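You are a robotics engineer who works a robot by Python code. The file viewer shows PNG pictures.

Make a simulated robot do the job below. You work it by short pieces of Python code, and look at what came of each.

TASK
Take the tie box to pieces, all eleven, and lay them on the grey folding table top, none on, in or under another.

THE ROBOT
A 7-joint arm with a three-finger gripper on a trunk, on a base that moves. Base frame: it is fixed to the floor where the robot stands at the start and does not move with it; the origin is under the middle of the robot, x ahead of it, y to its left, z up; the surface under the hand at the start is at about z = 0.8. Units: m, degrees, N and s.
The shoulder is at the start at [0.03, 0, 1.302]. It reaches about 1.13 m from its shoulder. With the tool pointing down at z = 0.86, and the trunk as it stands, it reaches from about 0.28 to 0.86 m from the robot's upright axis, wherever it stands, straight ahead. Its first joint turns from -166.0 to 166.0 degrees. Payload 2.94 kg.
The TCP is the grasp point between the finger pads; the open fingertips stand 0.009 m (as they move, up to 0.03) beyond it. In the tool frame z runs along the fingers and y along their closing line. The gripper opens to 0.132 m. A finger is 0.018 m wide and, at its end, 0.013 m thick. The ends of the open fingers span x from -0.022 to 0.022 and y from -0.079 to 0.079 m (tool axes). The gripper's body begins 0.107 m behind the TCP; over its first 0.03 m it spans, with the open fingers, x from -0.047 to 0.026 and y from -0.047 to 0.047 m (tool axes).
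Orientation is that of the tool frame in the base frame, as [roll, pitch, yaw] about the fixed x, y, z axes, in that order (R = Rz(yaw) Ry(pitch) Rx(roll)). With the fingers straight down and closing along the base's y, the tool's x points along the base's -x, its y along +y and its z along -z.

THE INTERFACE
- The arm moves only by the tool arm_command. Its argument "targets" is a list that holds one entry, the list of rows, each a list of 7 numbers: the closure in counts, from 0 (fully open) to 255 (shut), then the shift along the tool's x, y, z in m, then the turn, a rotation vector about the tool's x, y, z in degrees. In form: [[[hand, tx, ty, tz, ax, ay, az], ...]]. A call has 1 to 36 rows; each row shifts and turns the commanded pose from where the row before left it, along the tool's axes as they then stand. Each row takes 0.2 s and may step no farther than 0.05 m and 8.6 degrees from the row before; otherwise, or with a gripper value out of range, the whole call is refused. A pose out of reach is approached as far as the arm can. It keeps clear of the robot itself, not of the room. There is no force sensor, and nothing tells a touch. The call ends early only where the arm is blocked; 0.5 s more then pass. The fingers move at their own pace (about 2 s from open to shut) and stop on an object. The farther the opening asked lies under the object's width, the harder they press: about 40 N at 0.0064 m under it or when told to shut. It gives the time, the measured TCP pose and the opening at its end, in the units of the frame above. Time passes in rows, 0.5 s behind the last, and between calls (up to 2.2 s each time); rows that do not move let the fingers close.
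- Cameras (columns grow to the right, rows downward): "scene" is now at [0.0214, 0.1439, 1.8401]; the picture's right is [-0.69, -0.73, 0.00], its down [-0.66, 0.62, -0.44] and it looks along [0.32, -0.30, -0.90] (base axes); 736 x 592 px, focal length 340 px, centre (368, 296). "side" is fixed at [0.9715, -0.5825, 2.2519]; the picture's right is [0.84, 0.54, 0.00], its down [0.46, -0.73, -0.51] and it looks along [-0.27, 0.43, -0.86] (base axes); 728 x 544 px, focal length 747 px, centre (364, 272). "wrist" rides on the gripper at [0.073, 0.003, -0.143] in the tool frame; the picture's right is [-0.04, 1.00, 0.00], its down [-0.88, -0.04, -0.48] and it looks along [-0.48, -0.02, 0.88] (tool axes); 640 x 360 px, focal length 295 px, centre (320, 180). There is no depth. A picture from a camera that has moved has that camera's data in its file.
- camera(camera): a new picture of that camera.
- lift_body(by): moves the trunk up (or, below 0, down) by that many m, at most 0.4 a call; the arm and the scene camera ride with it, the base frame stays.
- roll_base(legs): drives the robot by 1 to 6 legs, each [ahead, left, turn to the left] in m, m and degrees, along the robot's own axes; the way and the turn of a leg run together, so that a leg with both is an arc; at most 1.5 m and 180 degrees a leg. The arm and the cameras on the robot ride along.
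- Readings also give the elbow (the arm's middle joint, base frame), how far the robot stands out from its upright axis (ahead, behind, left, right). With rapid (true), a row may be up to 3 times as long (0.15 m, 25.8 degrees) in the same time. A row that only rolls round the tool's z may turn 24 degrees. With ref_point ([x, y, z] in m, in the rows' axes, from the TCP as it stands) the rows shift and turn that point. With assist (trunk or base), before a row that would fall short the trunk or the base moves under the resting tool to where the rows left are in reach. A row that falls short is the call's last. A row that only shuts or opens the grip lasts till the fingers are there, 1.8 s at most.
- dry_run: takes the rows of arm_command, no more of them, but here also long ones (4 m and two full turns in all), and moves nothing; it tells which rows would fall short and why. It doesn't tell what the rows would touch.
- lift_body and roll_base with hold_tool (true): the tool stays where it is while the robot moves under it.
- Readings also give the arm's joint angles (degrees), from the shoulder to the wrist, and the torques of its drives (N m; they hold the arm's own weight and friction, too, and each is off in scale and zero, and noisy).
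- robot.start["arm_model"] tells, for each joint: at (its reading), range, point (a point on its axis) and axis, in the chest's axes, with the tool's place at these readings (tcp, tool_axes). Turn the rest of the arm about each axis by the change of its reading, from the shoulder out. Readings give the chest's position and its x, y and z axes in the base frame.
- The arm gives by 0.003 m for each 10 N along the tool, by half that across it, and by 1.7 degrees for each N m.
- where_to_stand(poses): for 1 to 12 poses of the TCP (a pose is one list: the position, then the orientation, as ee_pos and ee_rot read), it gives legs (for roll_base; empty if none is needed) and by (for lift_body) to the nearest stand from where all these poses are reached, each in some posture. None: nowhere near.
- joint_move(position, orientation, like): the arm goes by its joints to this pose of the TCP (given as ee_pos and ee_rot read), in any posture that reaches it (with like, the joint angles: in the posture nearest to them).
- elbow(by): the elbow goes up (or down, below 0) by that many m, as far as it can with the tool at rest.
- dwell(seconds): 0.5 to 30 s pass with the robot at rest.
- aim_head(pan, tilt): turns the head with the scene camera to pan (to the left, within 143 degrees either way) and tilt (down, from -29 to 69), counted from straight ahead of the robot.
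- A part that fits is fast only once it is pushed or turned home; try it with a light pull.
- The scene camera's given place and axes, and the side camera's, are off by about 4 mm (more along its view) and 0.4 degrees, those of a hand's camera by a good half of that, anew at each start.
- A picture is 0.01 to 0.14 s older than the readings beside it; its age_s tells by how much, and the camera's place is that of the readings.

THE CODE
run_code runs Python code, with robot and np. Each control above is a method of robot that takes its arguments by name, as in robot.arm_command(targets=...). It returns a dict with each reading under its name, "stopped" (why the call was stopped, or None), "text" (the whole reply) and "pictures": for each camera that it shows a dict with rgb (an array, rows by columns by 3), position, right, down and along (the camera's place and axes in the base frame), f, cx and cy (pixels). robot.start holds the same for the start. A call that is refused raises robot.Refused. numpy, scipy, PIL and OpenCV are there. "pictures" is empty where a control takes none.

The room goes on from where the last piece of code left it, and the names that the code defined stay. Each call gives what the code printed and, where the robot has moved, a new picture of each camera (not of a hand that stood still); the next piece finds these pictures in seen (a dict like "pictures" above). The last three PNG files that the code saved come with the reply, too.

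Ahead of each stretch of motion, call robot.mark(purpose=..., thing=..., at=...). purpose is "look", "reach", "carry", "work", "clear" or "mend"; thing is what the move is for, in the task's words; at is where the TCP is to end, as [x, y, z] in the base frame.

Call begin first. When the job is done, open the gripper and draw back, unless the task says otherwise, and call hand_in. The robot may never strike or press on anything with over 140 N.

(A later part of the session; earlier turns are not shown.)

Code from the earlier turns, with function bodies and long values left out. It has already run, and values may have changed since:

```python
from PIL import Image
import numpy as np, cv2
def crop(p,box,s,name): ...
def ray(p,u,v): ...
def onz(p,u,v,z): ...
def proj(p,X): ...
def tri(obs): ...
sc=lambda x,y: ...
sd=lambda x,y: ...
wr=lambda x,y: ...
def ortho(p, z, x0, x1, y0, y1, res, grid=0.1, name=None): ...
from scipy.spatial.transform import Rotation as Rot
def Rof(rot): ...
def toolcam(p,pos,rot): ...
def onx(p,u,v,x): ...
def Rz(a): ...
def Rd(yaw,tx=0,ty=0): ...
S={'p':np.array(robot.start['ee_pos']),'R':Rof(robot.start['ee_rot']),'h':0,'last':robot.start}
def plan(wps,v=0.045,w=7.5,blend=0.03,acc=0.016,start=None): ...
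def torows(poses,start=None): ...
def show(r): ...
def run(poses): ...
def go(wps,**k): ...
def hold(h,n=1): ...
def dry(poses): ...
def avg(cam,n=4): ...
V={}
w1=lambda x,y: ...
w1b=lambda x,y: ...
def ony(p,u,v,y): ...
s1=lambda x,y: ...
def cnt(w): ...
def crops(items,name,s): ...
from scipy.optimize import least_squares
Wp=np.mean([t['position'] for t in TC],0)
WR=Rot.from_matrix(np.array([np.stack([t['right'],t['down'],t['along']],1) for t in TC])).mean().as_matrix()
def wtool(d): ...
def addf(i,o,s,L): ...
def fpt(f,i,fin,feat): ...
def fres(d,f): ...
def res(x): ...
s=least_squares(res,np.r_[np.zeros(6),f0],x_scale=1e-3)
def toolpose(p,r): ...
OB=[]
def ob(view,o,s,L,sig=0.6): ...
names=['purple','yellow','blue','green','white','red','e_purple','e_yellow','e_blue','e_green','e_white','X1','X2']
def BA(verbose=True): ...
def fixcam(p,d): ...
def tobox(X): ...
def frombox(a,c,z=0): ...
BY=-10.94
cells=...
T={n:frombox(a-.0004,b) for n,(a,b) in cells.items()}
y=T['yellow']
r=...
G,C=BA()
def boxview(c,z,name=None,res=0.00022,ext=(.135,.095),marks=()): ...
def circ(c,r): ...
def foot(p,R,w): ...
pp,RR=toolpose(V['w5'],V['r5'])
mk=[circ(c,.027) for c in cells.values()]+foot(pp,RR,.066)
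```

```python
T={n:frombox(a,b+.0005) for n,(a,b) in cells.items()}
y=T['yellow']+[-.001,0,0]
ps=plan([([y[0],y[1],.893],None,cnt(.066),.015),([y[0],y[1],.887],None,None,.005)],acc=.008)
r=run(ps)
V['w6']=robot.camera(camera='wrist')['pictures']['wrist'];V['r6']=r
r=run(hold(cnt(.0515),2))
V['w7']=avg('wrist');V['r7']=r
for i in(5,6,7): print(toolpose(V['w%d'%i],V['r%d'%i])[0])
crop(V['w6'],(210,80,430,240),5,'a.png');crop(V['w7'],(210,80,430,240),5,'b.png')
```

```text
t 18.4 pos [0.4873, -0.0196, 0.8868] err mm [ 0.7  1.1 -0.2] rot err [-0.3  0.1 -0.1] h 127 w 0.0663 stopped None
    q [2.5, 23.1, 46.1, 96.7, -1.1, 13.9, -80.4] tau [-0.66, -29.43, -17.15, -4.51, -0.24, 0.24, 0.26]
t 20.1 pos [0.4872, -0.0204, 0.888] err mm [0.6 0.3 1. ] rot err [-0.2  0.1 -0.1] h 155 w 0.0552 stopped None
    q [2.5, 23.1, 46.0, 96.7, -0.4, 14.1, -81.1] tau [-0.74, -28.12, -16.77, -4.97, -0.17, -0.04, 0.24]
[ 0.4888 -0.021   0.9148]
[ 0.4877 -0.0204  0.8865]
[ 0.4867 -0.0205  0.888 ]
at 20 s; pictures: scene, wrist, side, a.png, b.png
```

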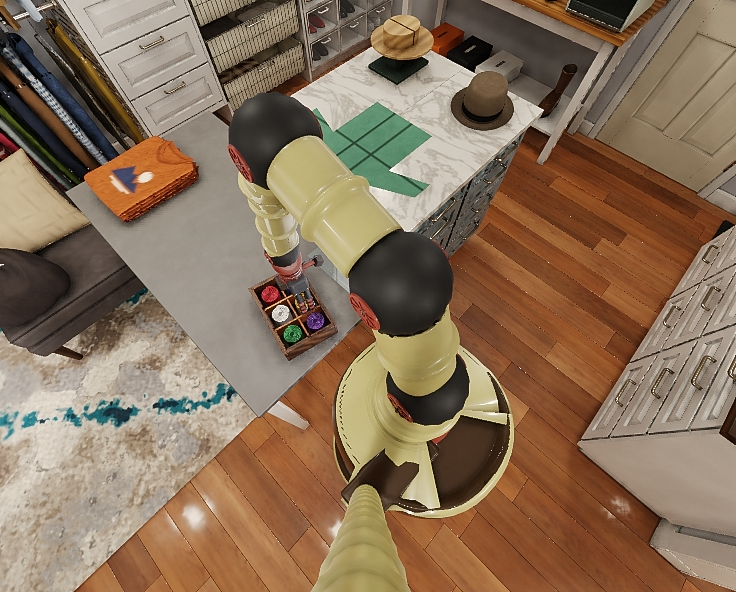

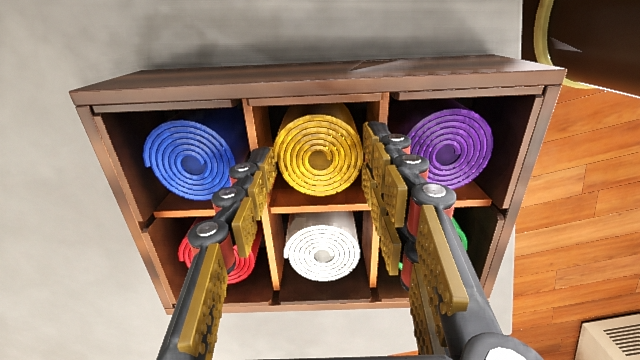

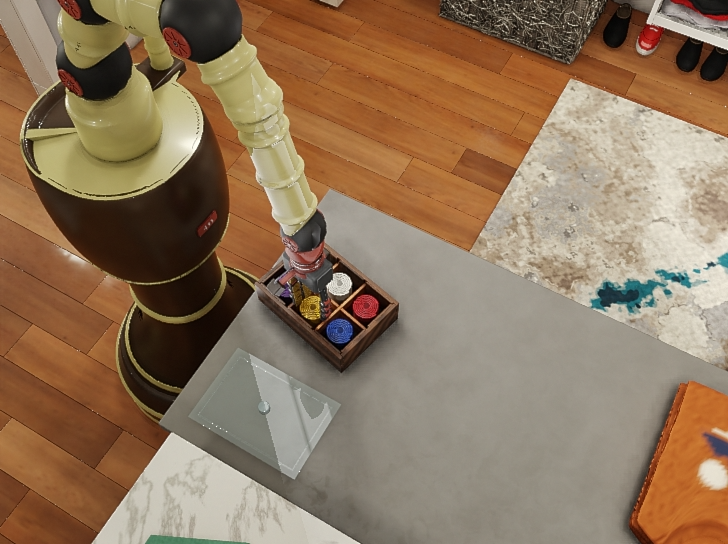

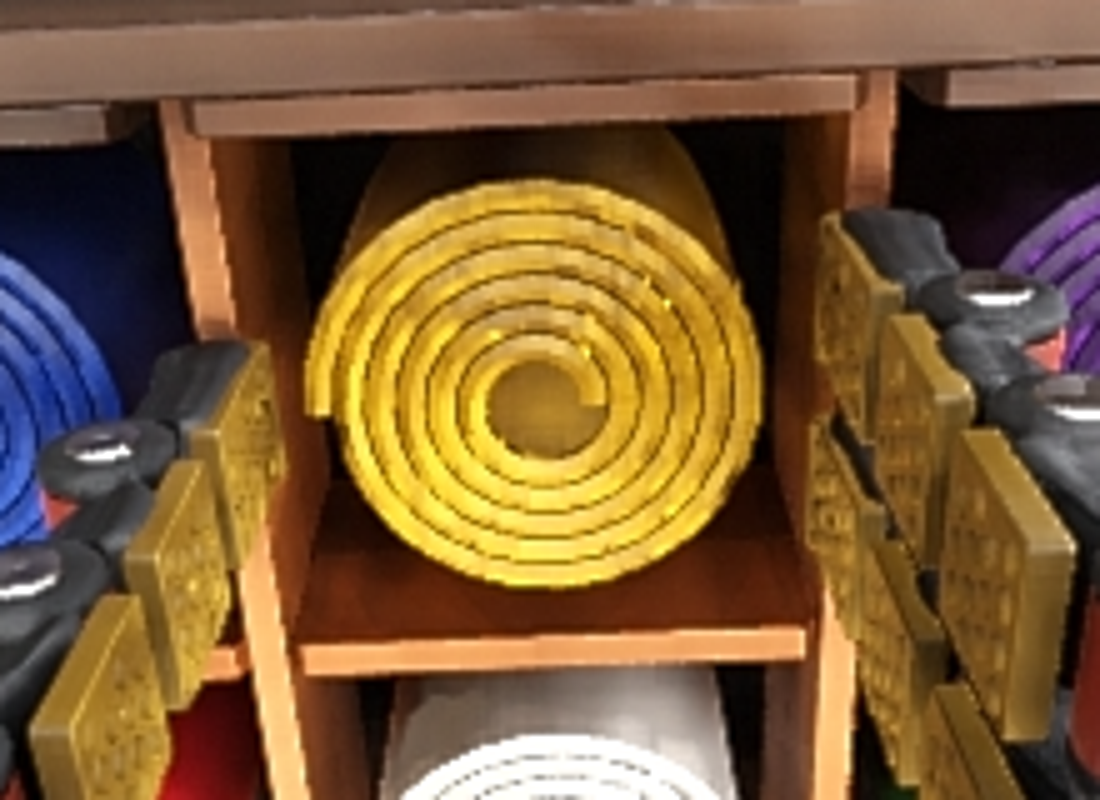

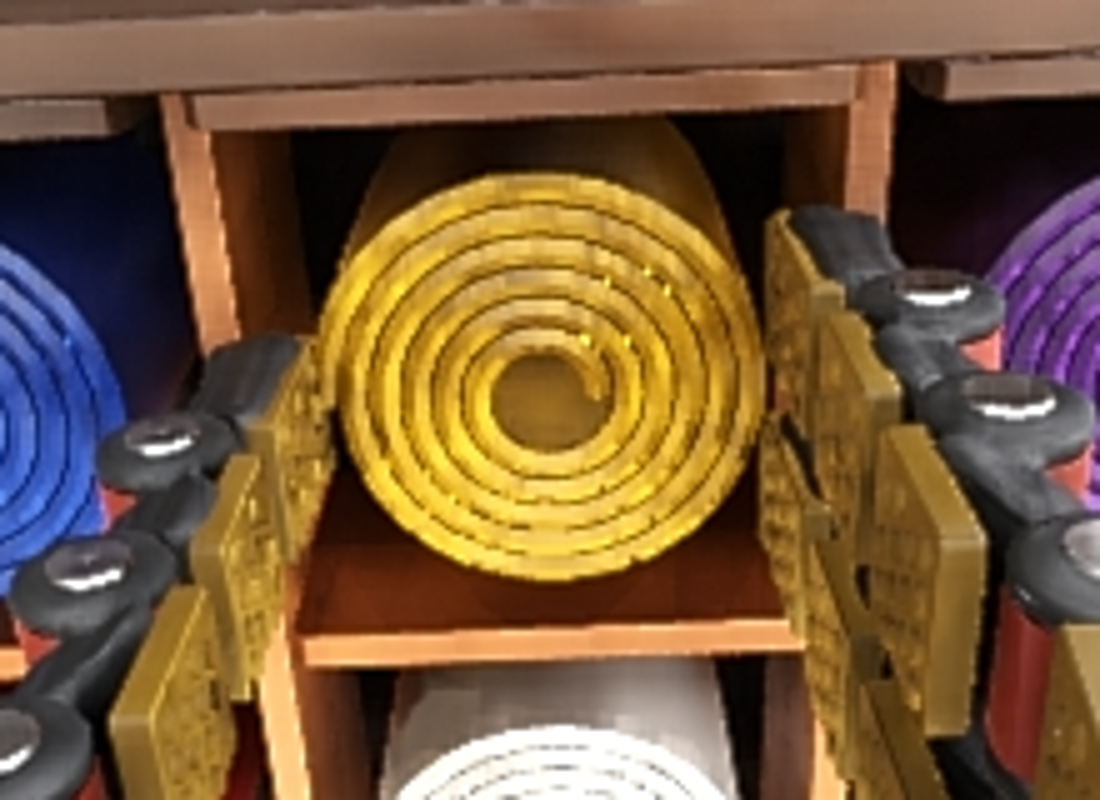

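```python
robot.mark(purpose='carry',thing='yellow tie',at=[0.72,0.22,0.882])
r=go([([y[0],y[1],.917],None,None)],v=.012,acc=.006)
V['w8']=avg('wrist');V['r8']=r
crop(V['w8'],(210,80,430,240),5,'a.png')
```

```text
t 21.4 pos [0.4871, -0.0191, 0.9182] err mm [0.5 1.6 1.2] rot err [-0.1  0.1  0. ] h 155 w 0.0552 stopped None
    q [2.5, 19.3, 44.8, 99.2, -0.2, 16.5, -81.4] tau [-0.66, -27.86, -16.97, -5.47, -0.18, 0.18, 0.23]
at 21 s; pictures: scene, wrist, side, a.png
```

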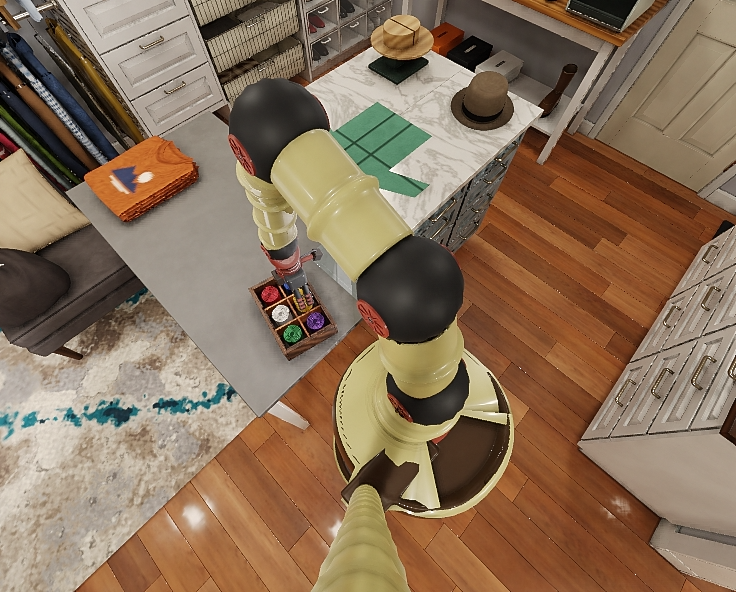

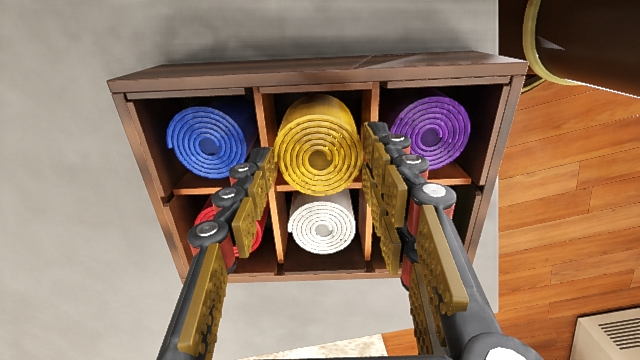

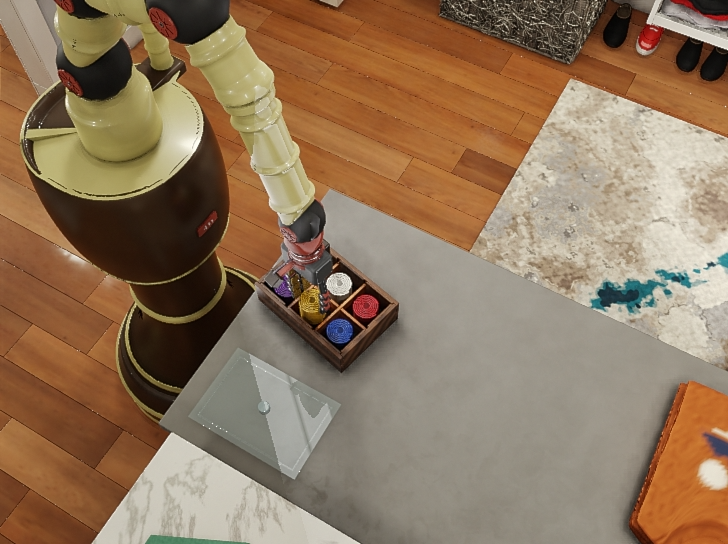

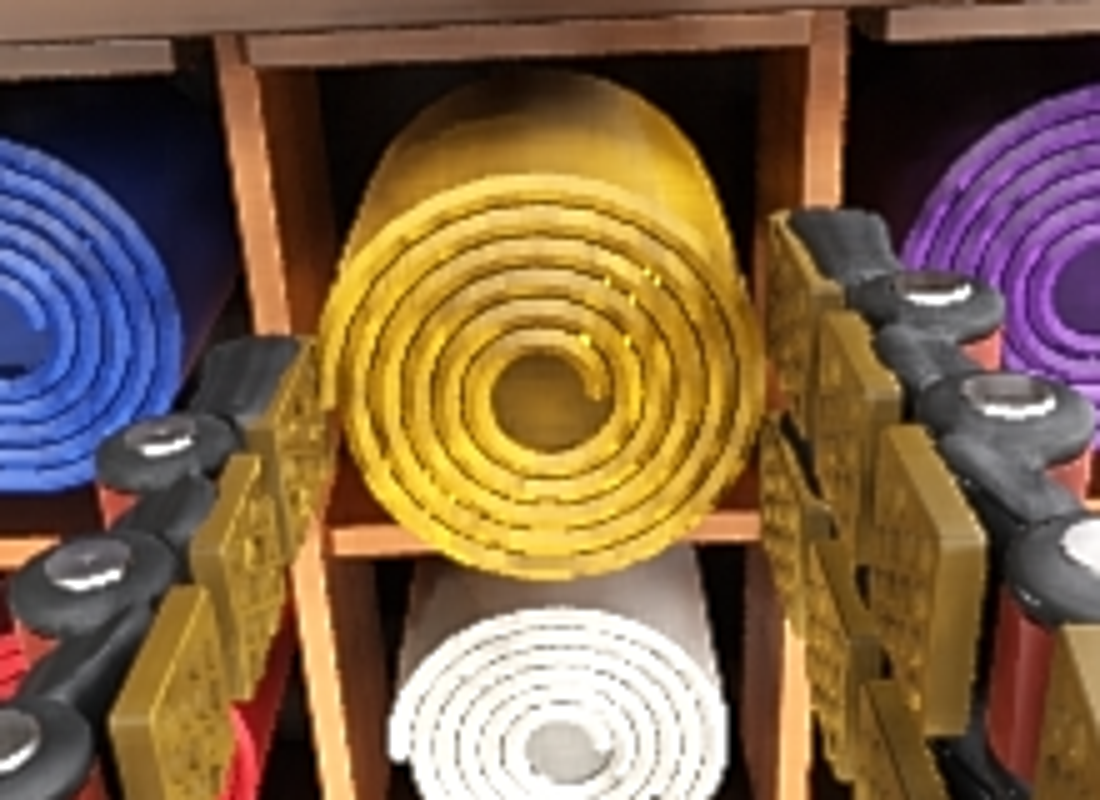

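```python
WT=wtool(G['dw'])
o,d=ray(WT,210+545/5,80+172/5);top=onx(WT,210+545/5,80+172/5,0.0272);bot=onx(WT,210+560/5,80+72/5,0.0272)
print(top,bot,onz(WT,210+548/5,80+402/5,.0255),onz(WT,210+545/5,80+172/5,.0255),onz(WT,210+550/5,80+580/5,.0255))
print('floor line',onz(C['w4'],480+118/4,20+887/4,.801),ray(C['w4'],480+139/4,20+908/4))
c0=onz(C['w4'],480+118/4,20+887/4,.801);o,d=ray(C['w4'],480+139/4,20+908/4);t=np.linalg.norm((c0-o)[:2])/np.linalg.norm(d[:2]);print(o+t*d)
SPOT={n:np.array([x,0.21]) for n,x in zip(['green','purple','white','yellow','red','blue'],np.arange(6)*.08+.395)}
def carry_tie(n,yaw,zp=.8805):
    p=S['p'];q=SPOT[n];R0=S['R']
    robot.mark(purpose='carry',thing=n+' tie',at=[q[0],q[1],zp])
    return plan([([p[0],p[1],.985],R0,None,.025),([q[0],q[1],.985],Rd(yaw),None),([q[0],q[1],zp+.008],None,None,.025),([q[0],q[1],zp],None,None,.006)],v=.04,acc=.012)
r=run(carry_tie('yellow',BY+90))
V['w9']=avg('wrist');V['r9']=r;print(toolpose(V['w9'],r)[0])
crop(V['w9'],(210,80,430,240),5,'a.png')
```

```text
[0.0272 0.0014 0.0313] [0.0272 0.0036 0.083 ] [-0.      0.0005  0.0255] [0.0289 0.0015 0.0255] [-0.0259 -0.0004  0.0255]
floor line [ 0.6032 -0.093   0.801 ] (array([ 0.445 , -0.2446,  0.9856]), array([ 0.5591,  0.5383, -0.6306]))
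[ 0.6028 -0.0927  0.8076]
t 25.3 pos [0.6378, 0.2122, 0.8816] err mm [2.8 2.2 1.1] rot err [-0.1  0.1  0. ] h 155 w 0.0552 stopped None
    q [-19.2, 42.7, 33.3, 71.4, -0.1, 32.3, -59.7] tau [-0.96, -40.89, -20.68, -8.42, -0.22, 0.35, 0.22]
[0.6379 0.2112 0.8811]
at 25 s; pictures: scene, wrist, side, a.png
```

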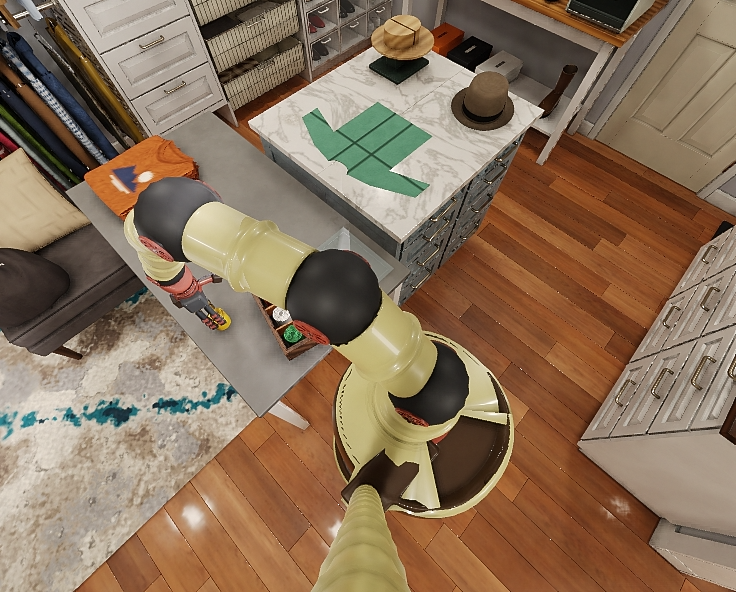

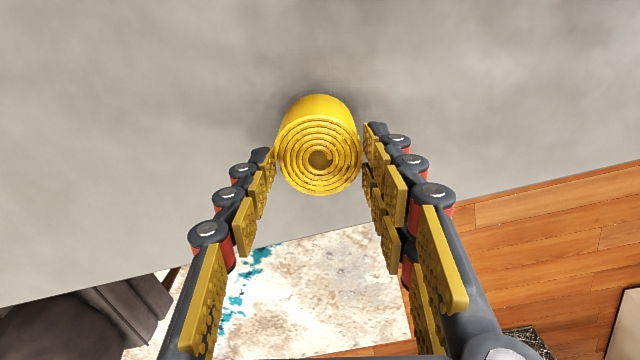

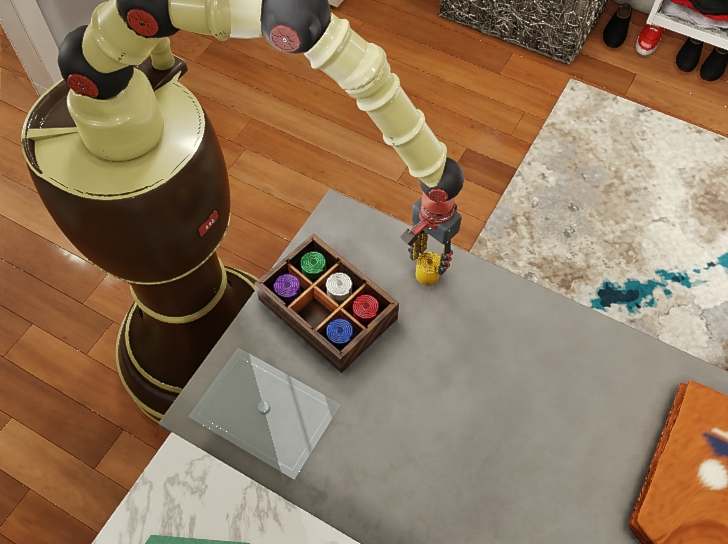

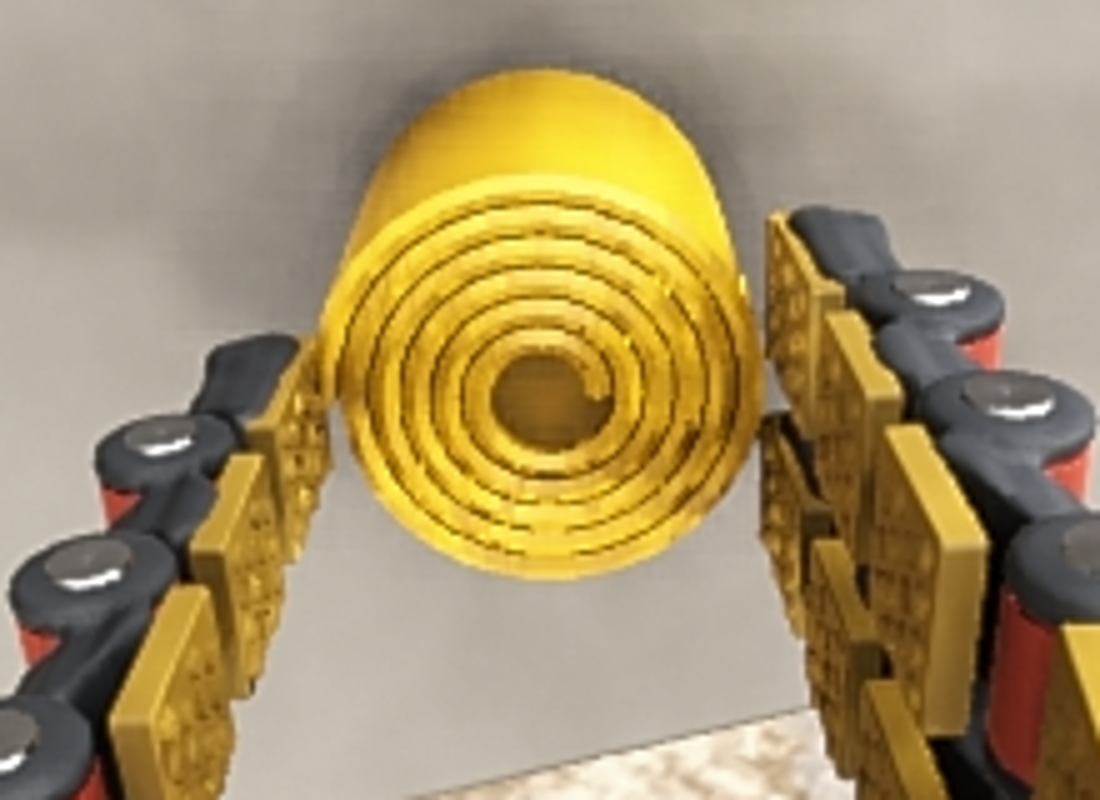

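```python
nv=[10]
def snap(r,n=3):
    i=nv[0];nv[0]+=1;V['w%d'%i]=avg('wrist',n);V['r%d'%i]=r;print('view',i,toolpose(V['w%d'%i],r)[0]);return i
def release(n,w=.064):
    robot.mark(purpose='clear',thing=n,at=list(S['p']+[0,0,.045]))
    return run(hold(cnt(w)))
release('yellow tie',.066)
y=T['white']+[-.001,-.0005,0];p=S['p']
robot.mark(purpose='reach',thing='white tie',at=[y[0],y[1],.887])
r=go([([p[0],p[1],.935],None,None),([y[0],y[1],.935],Rd(BY+90),None),([y[0],y[1],.895],None,None,.018),([y[0],y[1],.887],None,None,.005)],v=.04,acc=.012,blend=.022)
i=snap(r)
crop(V['w%d'%i],(210,80,430,240),5,'a.png')
```

```text
t 26.0 pos [0.6382, 0.2125, 0.8819] err mm [3.2 2.5 1.4] rot err [-0.2  0.1  0. ] h 127 w 0.0664 stopped None
    q [-19.2, 42.8, 33.2, 71.3, -0.2, 32.5, -59.6] tau [-0.75, -40.42, -20.16, -8.08, -0.12, 0.23, 0.21]
t 29.1 pos [0.5026, 0.0553, 0.887] err mm [ 0.8 -1.   0. ] rot err [-0.2  0.1  0. ] h 127 w 0.0664 stopped None
    q [-6.9, 24.6, 45.1, 94.4, -0.5, 15.7, -71.7] tau [-1.14, -30.42, -16.87, -5.48, -0.27, 0.14, 0.22]
view 10 [0.5023 0.0555 0.8865]
at 29 s; pictures: scene, wrist, side, a.png
```

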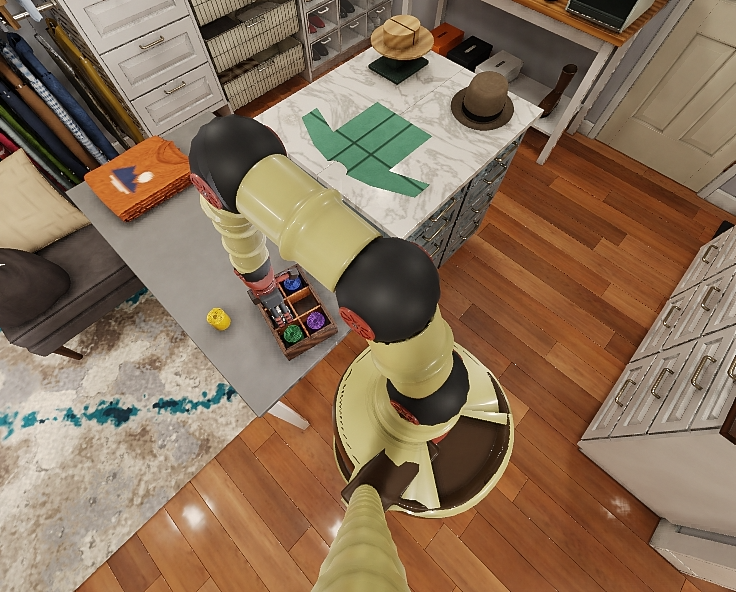

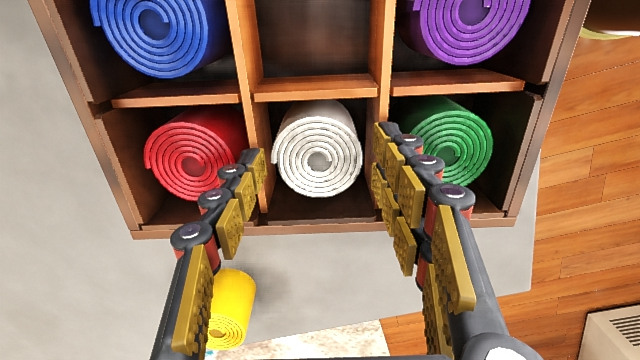

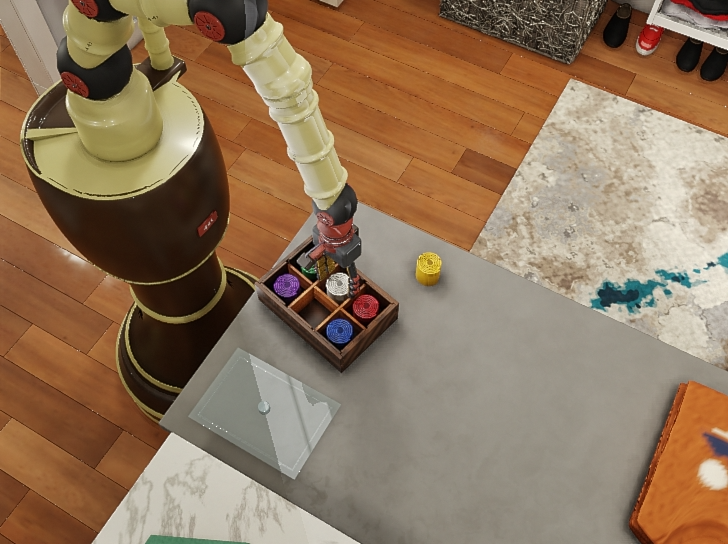

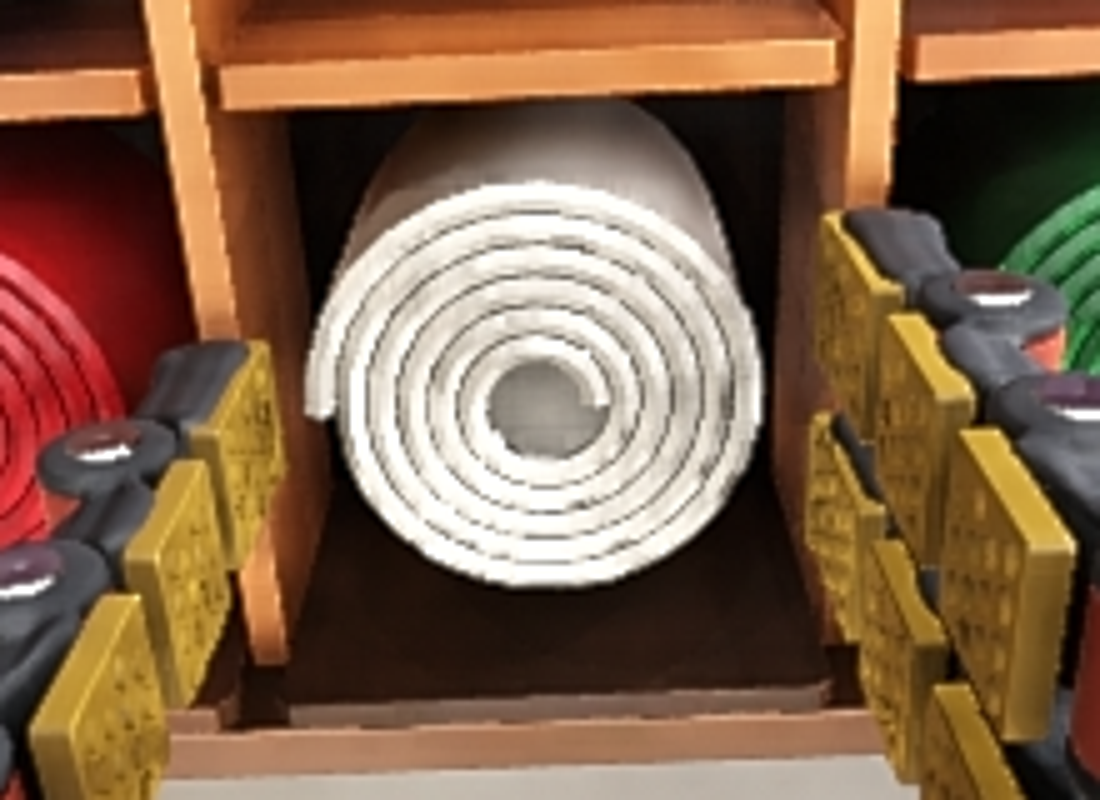

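```python
r=run(hold(cnt(.0515),2))
assert .0535<r['grip_width']<.0575
r=run(carry_tie('white',BY+110))
i=snap(r)
```

```text
t 30.7 pos [0.5028, 0.0552, 0.8875] err mm [ 1.  -1.1  0.5] rot err [-0.2  0.1  0. ] h 155 w 0.0551 stopped None
    q [-6.9, 24.5, 45.0, 94.4, -0.6, 15.7, -71.6] tau [-0.1, -29.14, -16.07, -4.28, -0.32, 0.56, 0.23]
t 34.1 pos [0.555, 0.2101, 0.8803] err mm [ 0.   0.1 -0.2] rot err [-0.1 -0.  -0.3] h 155 w 0.0551 stopped None
    q [-21.8, 34.0, 39.3, 82.3, -0.3, 24.2, -76.7] tau [-1.81, -36.58, -19.13, -6.94, -0.2, 0.34, 0.23]
view 11 [0.5558 0.2101 0.8802]
at 34 s; pictures: scene, wrist, side
```

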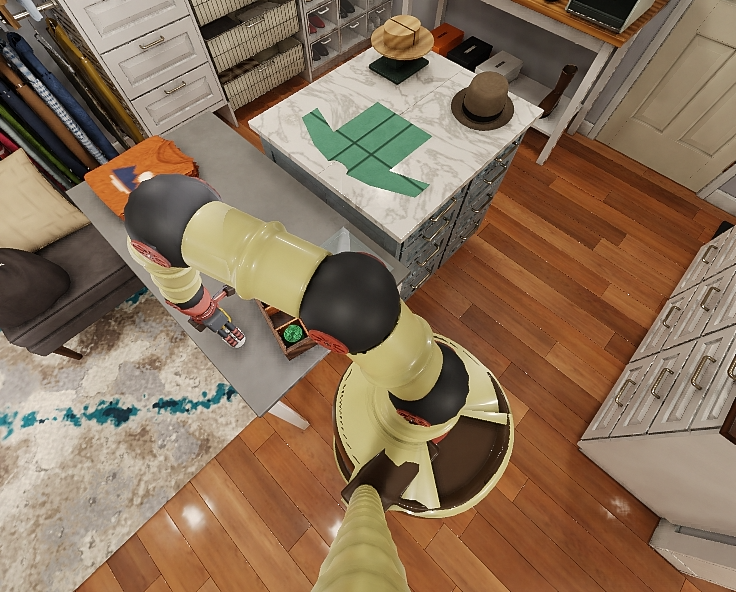

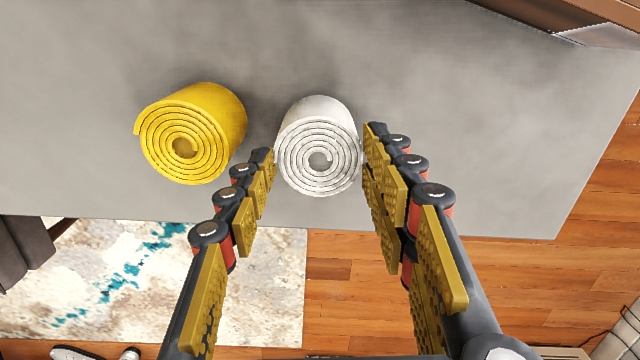

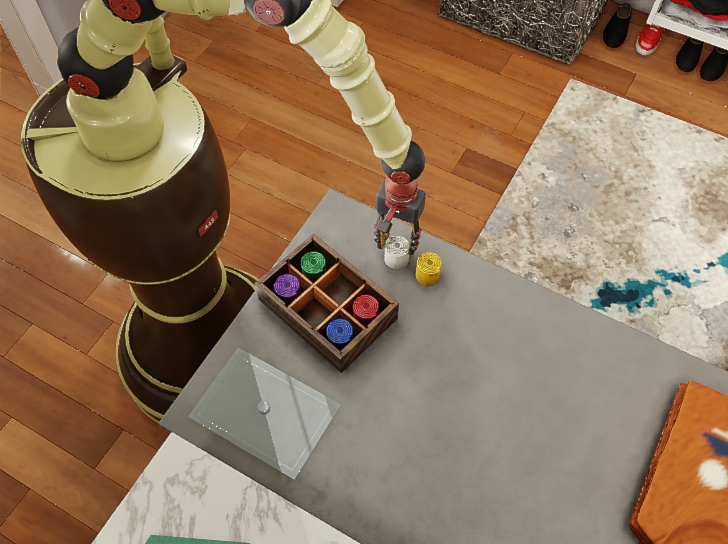

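```python
YAW={'red':BY+135,'blue':BY+45,'purple':BY-45,'green':BY-135}
def outw(n): return -Rd(YAW[n])[:,1]
def radial(p):
    r=np.hypot(p[0],p[1]);return np.array([p[0],p[1],0])/r*max(0,(r-.40)*.008)
def hover(n):
    y=T[n]-.004*outw(n);y=y-radial(y);p=S['p']
    robot.mark(purpose='reach',thing=n+' tie',at=[T[n][0],T[n][1],.887])
    return go([([p[0],p[1],.935],None,None),([y[0],y[1],.935],Rd(YAW[n]),cnt(.060)),([y[0],y[1],.896],None,None,.015)],v=.04,acc=.012,blend=.018,w=8)
def wcam(i):
    p,R=toolpose(V['w%d'%i],V['r%d'%i]);c=WT
    return dict(c,position=p+R@c['position'],right=R@c['right'],down=R@c['down'],along=R@c['along'],rgb=V['w%d'%i]['rgb'])
def toolview(i,z,name,w,res=.00012,ext=.06,marks=True):
    # top view about the TCP at height z; right = tool +y (two fingers), up = tool +x
    c=wcam(i);p,R=toolpose(V['w%d'%i],V['r%d'%i])
    ex=R[:,0]*[1,1,0];ex/=np.linalg.norm(ex);ey=np.cross([0,0,-1],ex);o=p+R[:,2]*(z-p[2])/R[2,2]
    a=np.arange(-ext,ext,res);A,B=np.meshgrid(a,-a);X=o+A[...,None]*ey+B[...,None]*ex
    uv=proj(c,X).astype(np.float32);im=np.ascontiguousarray(cv2.remap(c['rgb'],uv[...,0]-.5,uv[...,1]-.5,cv2.INTER_CUBIC))
    px=lambda q:(int(round((q[0]+ext)/res)),int(round((ext-q[1])/res)))
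    if marks:
        for x0,x1,sg in((-.009,.009,-1),(.004,.022,1),(-.022,-.004,1)):
            cv2.polylines(im,[np.array([px((sg*(w/2+y),x)) for x,y in((x0,0),(x1,0),(x1,.013),(x0,.013))],np.int32)],True,(0,255,255),1)
        cv2.polylines(im,[np.array([px(q) for q in circ((0,0),.0277)],np.int32)],True,(255,255,0),1)
        cv2.drawMarker(im,px((0,0)),(255,255,0),cv2.MARKER_CROSS,20,1)
    if name:Image.fromarray(im).save(name)
    return im
release('white tie',.063)
r=hover('red');i=snap(r)
toolview(i,G['zt'][0],'a.png',.060);toolview(i,G['box'][6],'b.png',.060);
```

```text
t 34.9 pos [0.555, 0.2098, 0.8808] err mm [ 0.  -0.2  0.3] rot err [-0.1  0.1 -0.3] h 133 w 0.0635 stopped None
    q [-21.8, 34.0, 39.2, 82.3, -0.4, 24.3, -76.6] tau [-1.11, -35.58, -19.31, -6.86, -0.14, 0.31, 0.22]
t 37.6 pos [0.5756, 0.0421, 0.8968] err mm [0.  2.8 0.8] rot err [-0.2  0.2 -0.2] h 139 w 0.0603 stopped None
    q [-4.4, 30.5, 40.1, 85.7, -0.2, 23.7, -119.3] tau [-1.12, -33.84, -18.8, -6.75, -0.32, 0.22, 0.25]
view 12 [0.5756 0.0413 0.8965]
at 38 s; pictures: scene, wrist, side, a.png, b.png
```

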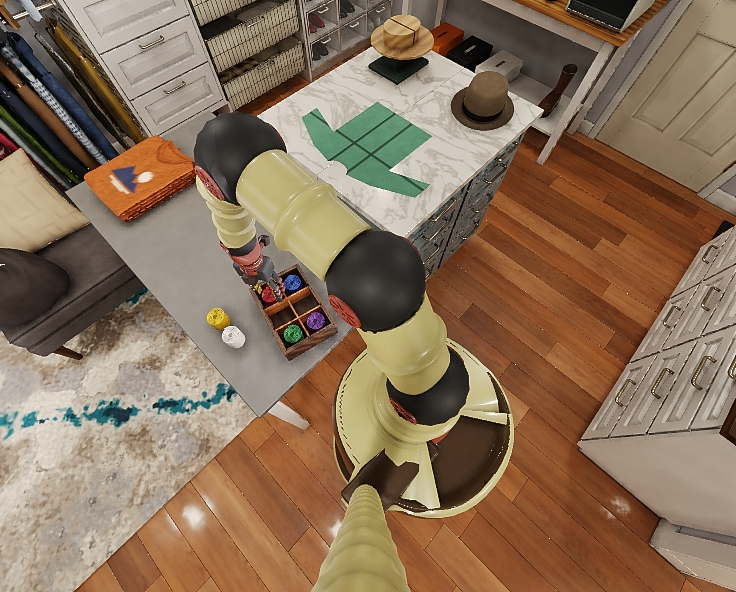

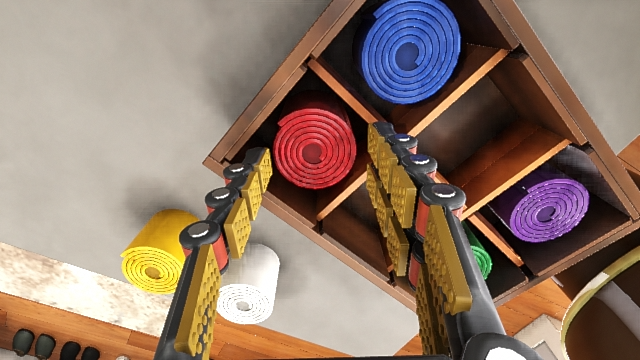

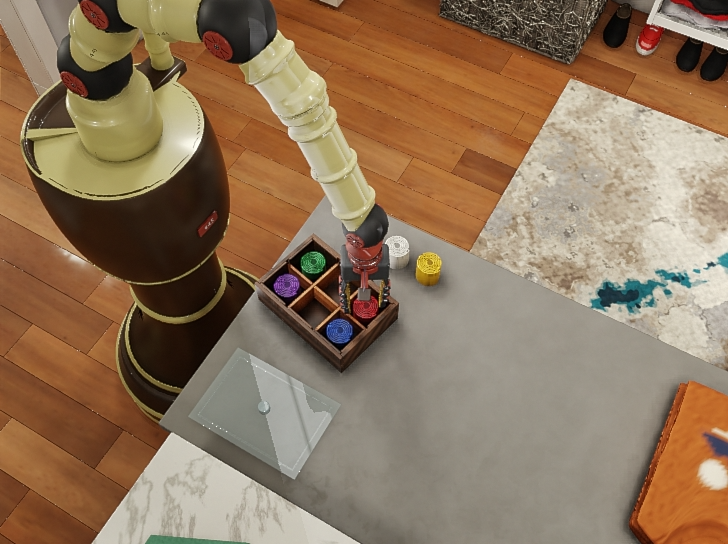

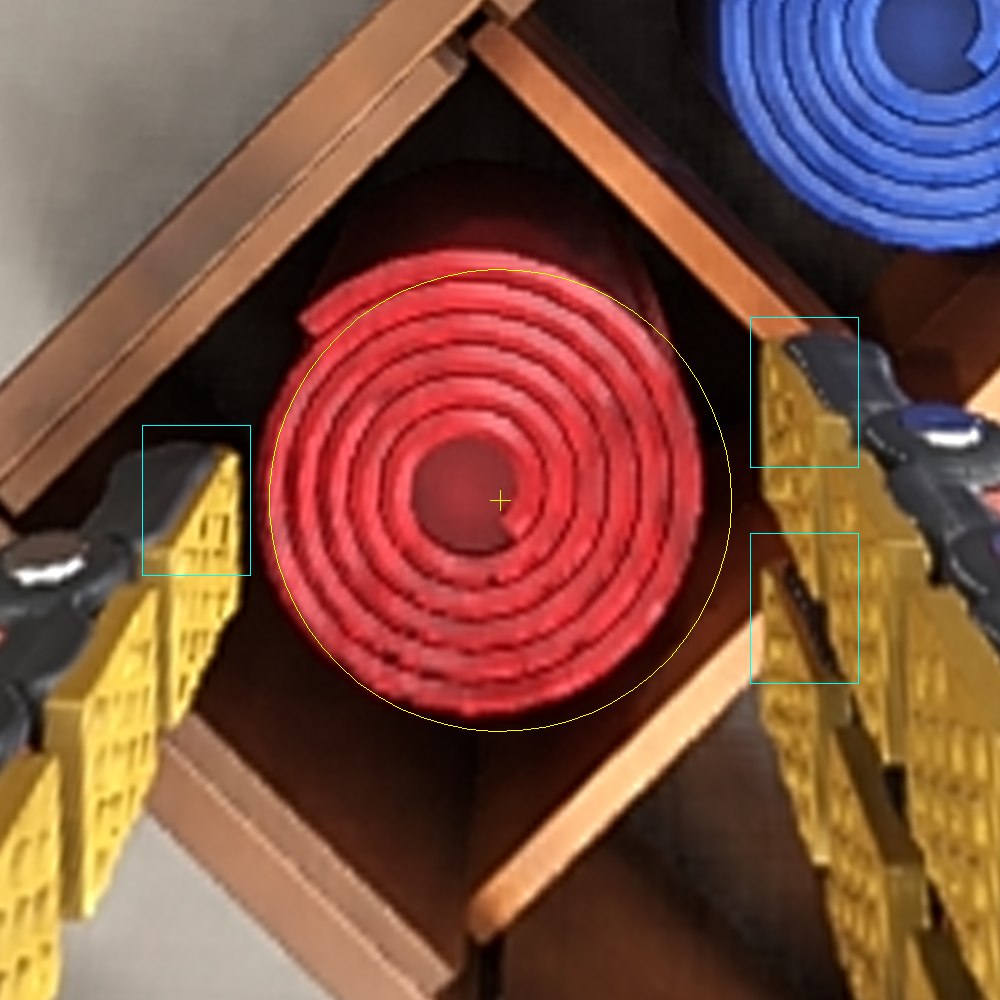

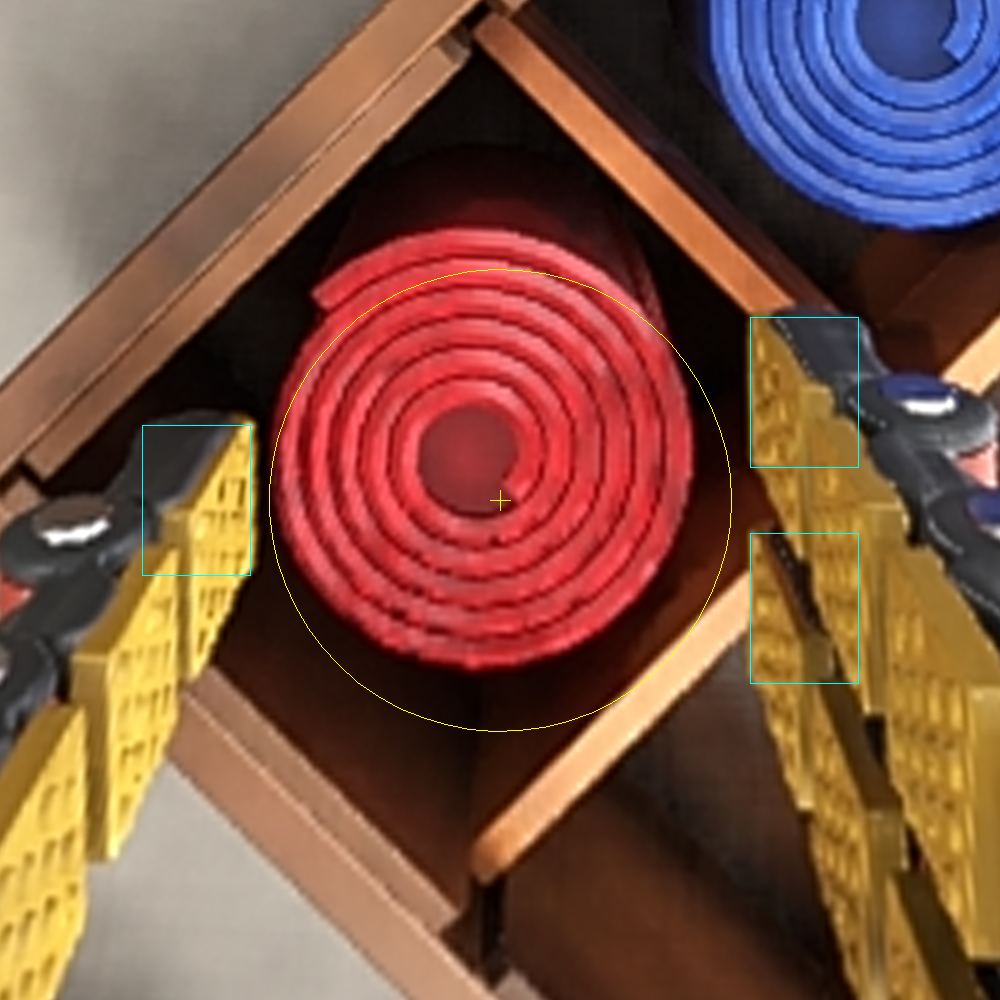

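```python
def pinch(dx,dy,zg=.8865):
    p=S['p']+S['R']@[dx,dy,0]
    ps=[(np.r_[p[:2],S['p'][2]-.0015],S['R'],S['h']),(np.r_[p[:2],(S['p'][2]-.0015+zg)/2],S['R'],S['h']),(np.r_[p[:2],zg],S['R'],S['h'])]
    return run(ps)
r=pinch(.0012,-.0028);i=snap(r)
toolview(i,G['zt'][0],'a.png',.060);
```

```text
t 38.5 pos [0.5785, 0.0424, 0.8875] err mm [-0.1  2.5  1. ] rot err [-0.2  0.2 -0.2] h 139 w 0.0603 stopped None
    q [-4.3, 31.8, 40.1, 84.7, -0.3, 23.3, -119.3] tau [-0.99, -34.66, -18.67, -6.84, -0.23, 0.26, 0.28]
view 13 [0.5787 0.0416 0.8866]
at 39 s; pictures: scene, wrist, side, a.png
```

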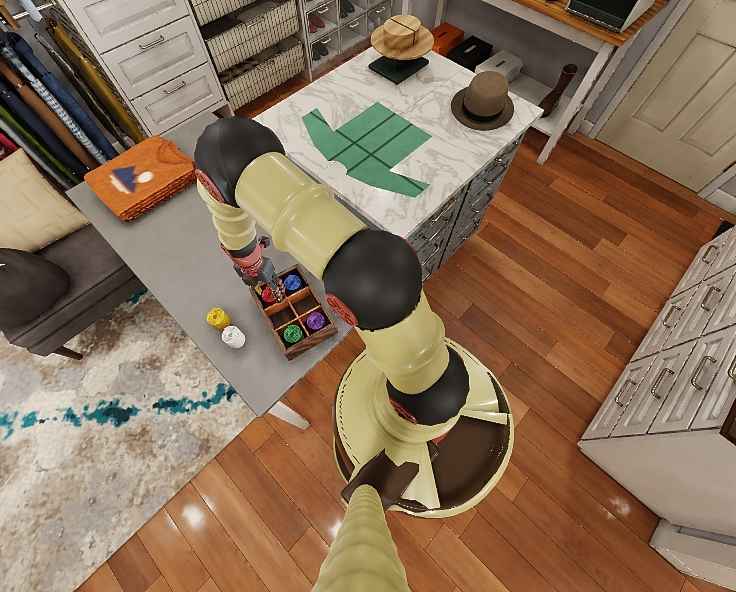

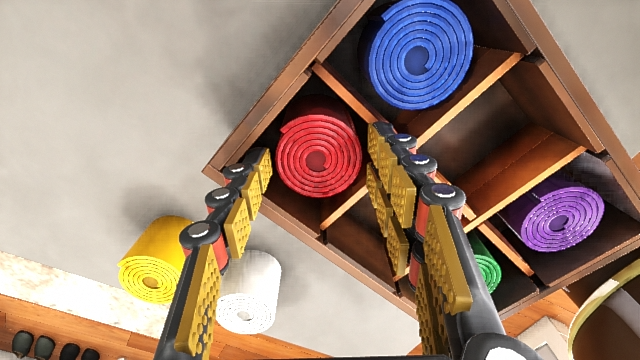

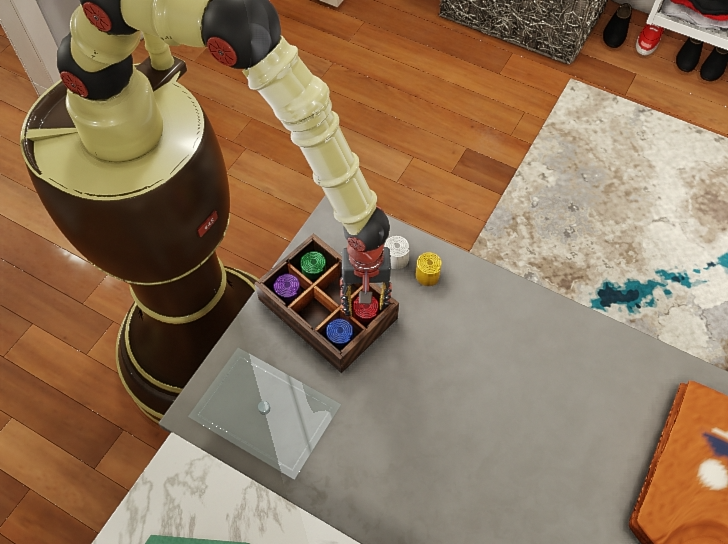

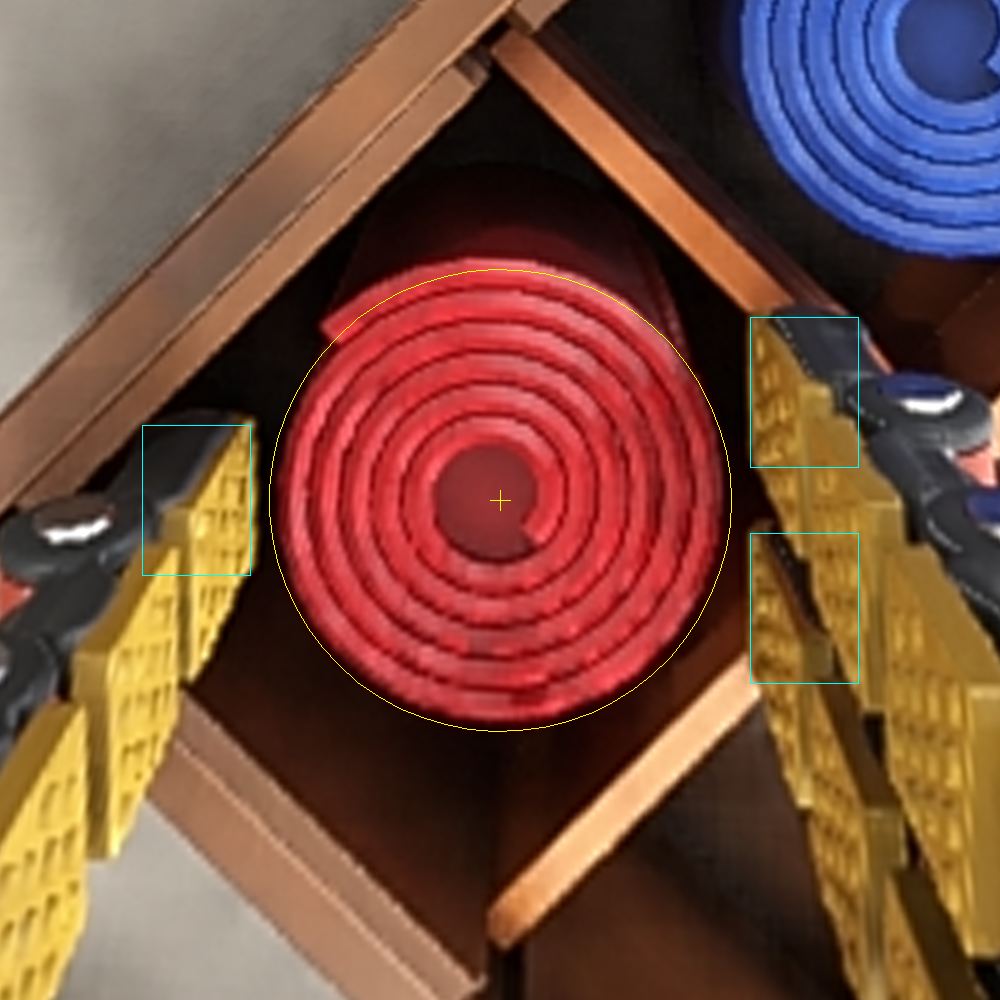

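```python
r=run(hold(cnt(.0515),2))
assert .0535<r['grip_width']<.0575
i=snap(r,1);toolview(i,G['zt'][0],'a.png',.0552)
r=run(carry_tie('red',80))
i=snap(r)
```

```text
t 39.8 pos [0.5791, 0.0418, 0.8881] err mm [0.5 1.9 1.6] rot err [-0.1  0.1 -0.2] h 155 w 0.0553 stopped None
    q [-4.2, 31.8, 40.2, 84.7, 0.0, 23.2, -119.6] tau [-1.34, -33.4, -18.3, -6.79, -0.32, 0.0, 0.23]
view 14 [0.5795 0.0411 0.8875]
t 44.4 pos [0.7158, 0.2117, 0.8812] err mm [0.8 1.7 0.7] rot err [-0.1  0.   0.1] h 155 w 0.0553 stopped None
    q [-17.1, 52.6, 26.9, 59.1, -0.1, 41.1, -63.1] tau [-1.53, -44.3, -21.9, -10.51, -0.04, 0.39, 0.22]
view 15 [0.7157 0.2112 0.8817]
at 44 s; pictures: scene, wrist, side, a.png
```

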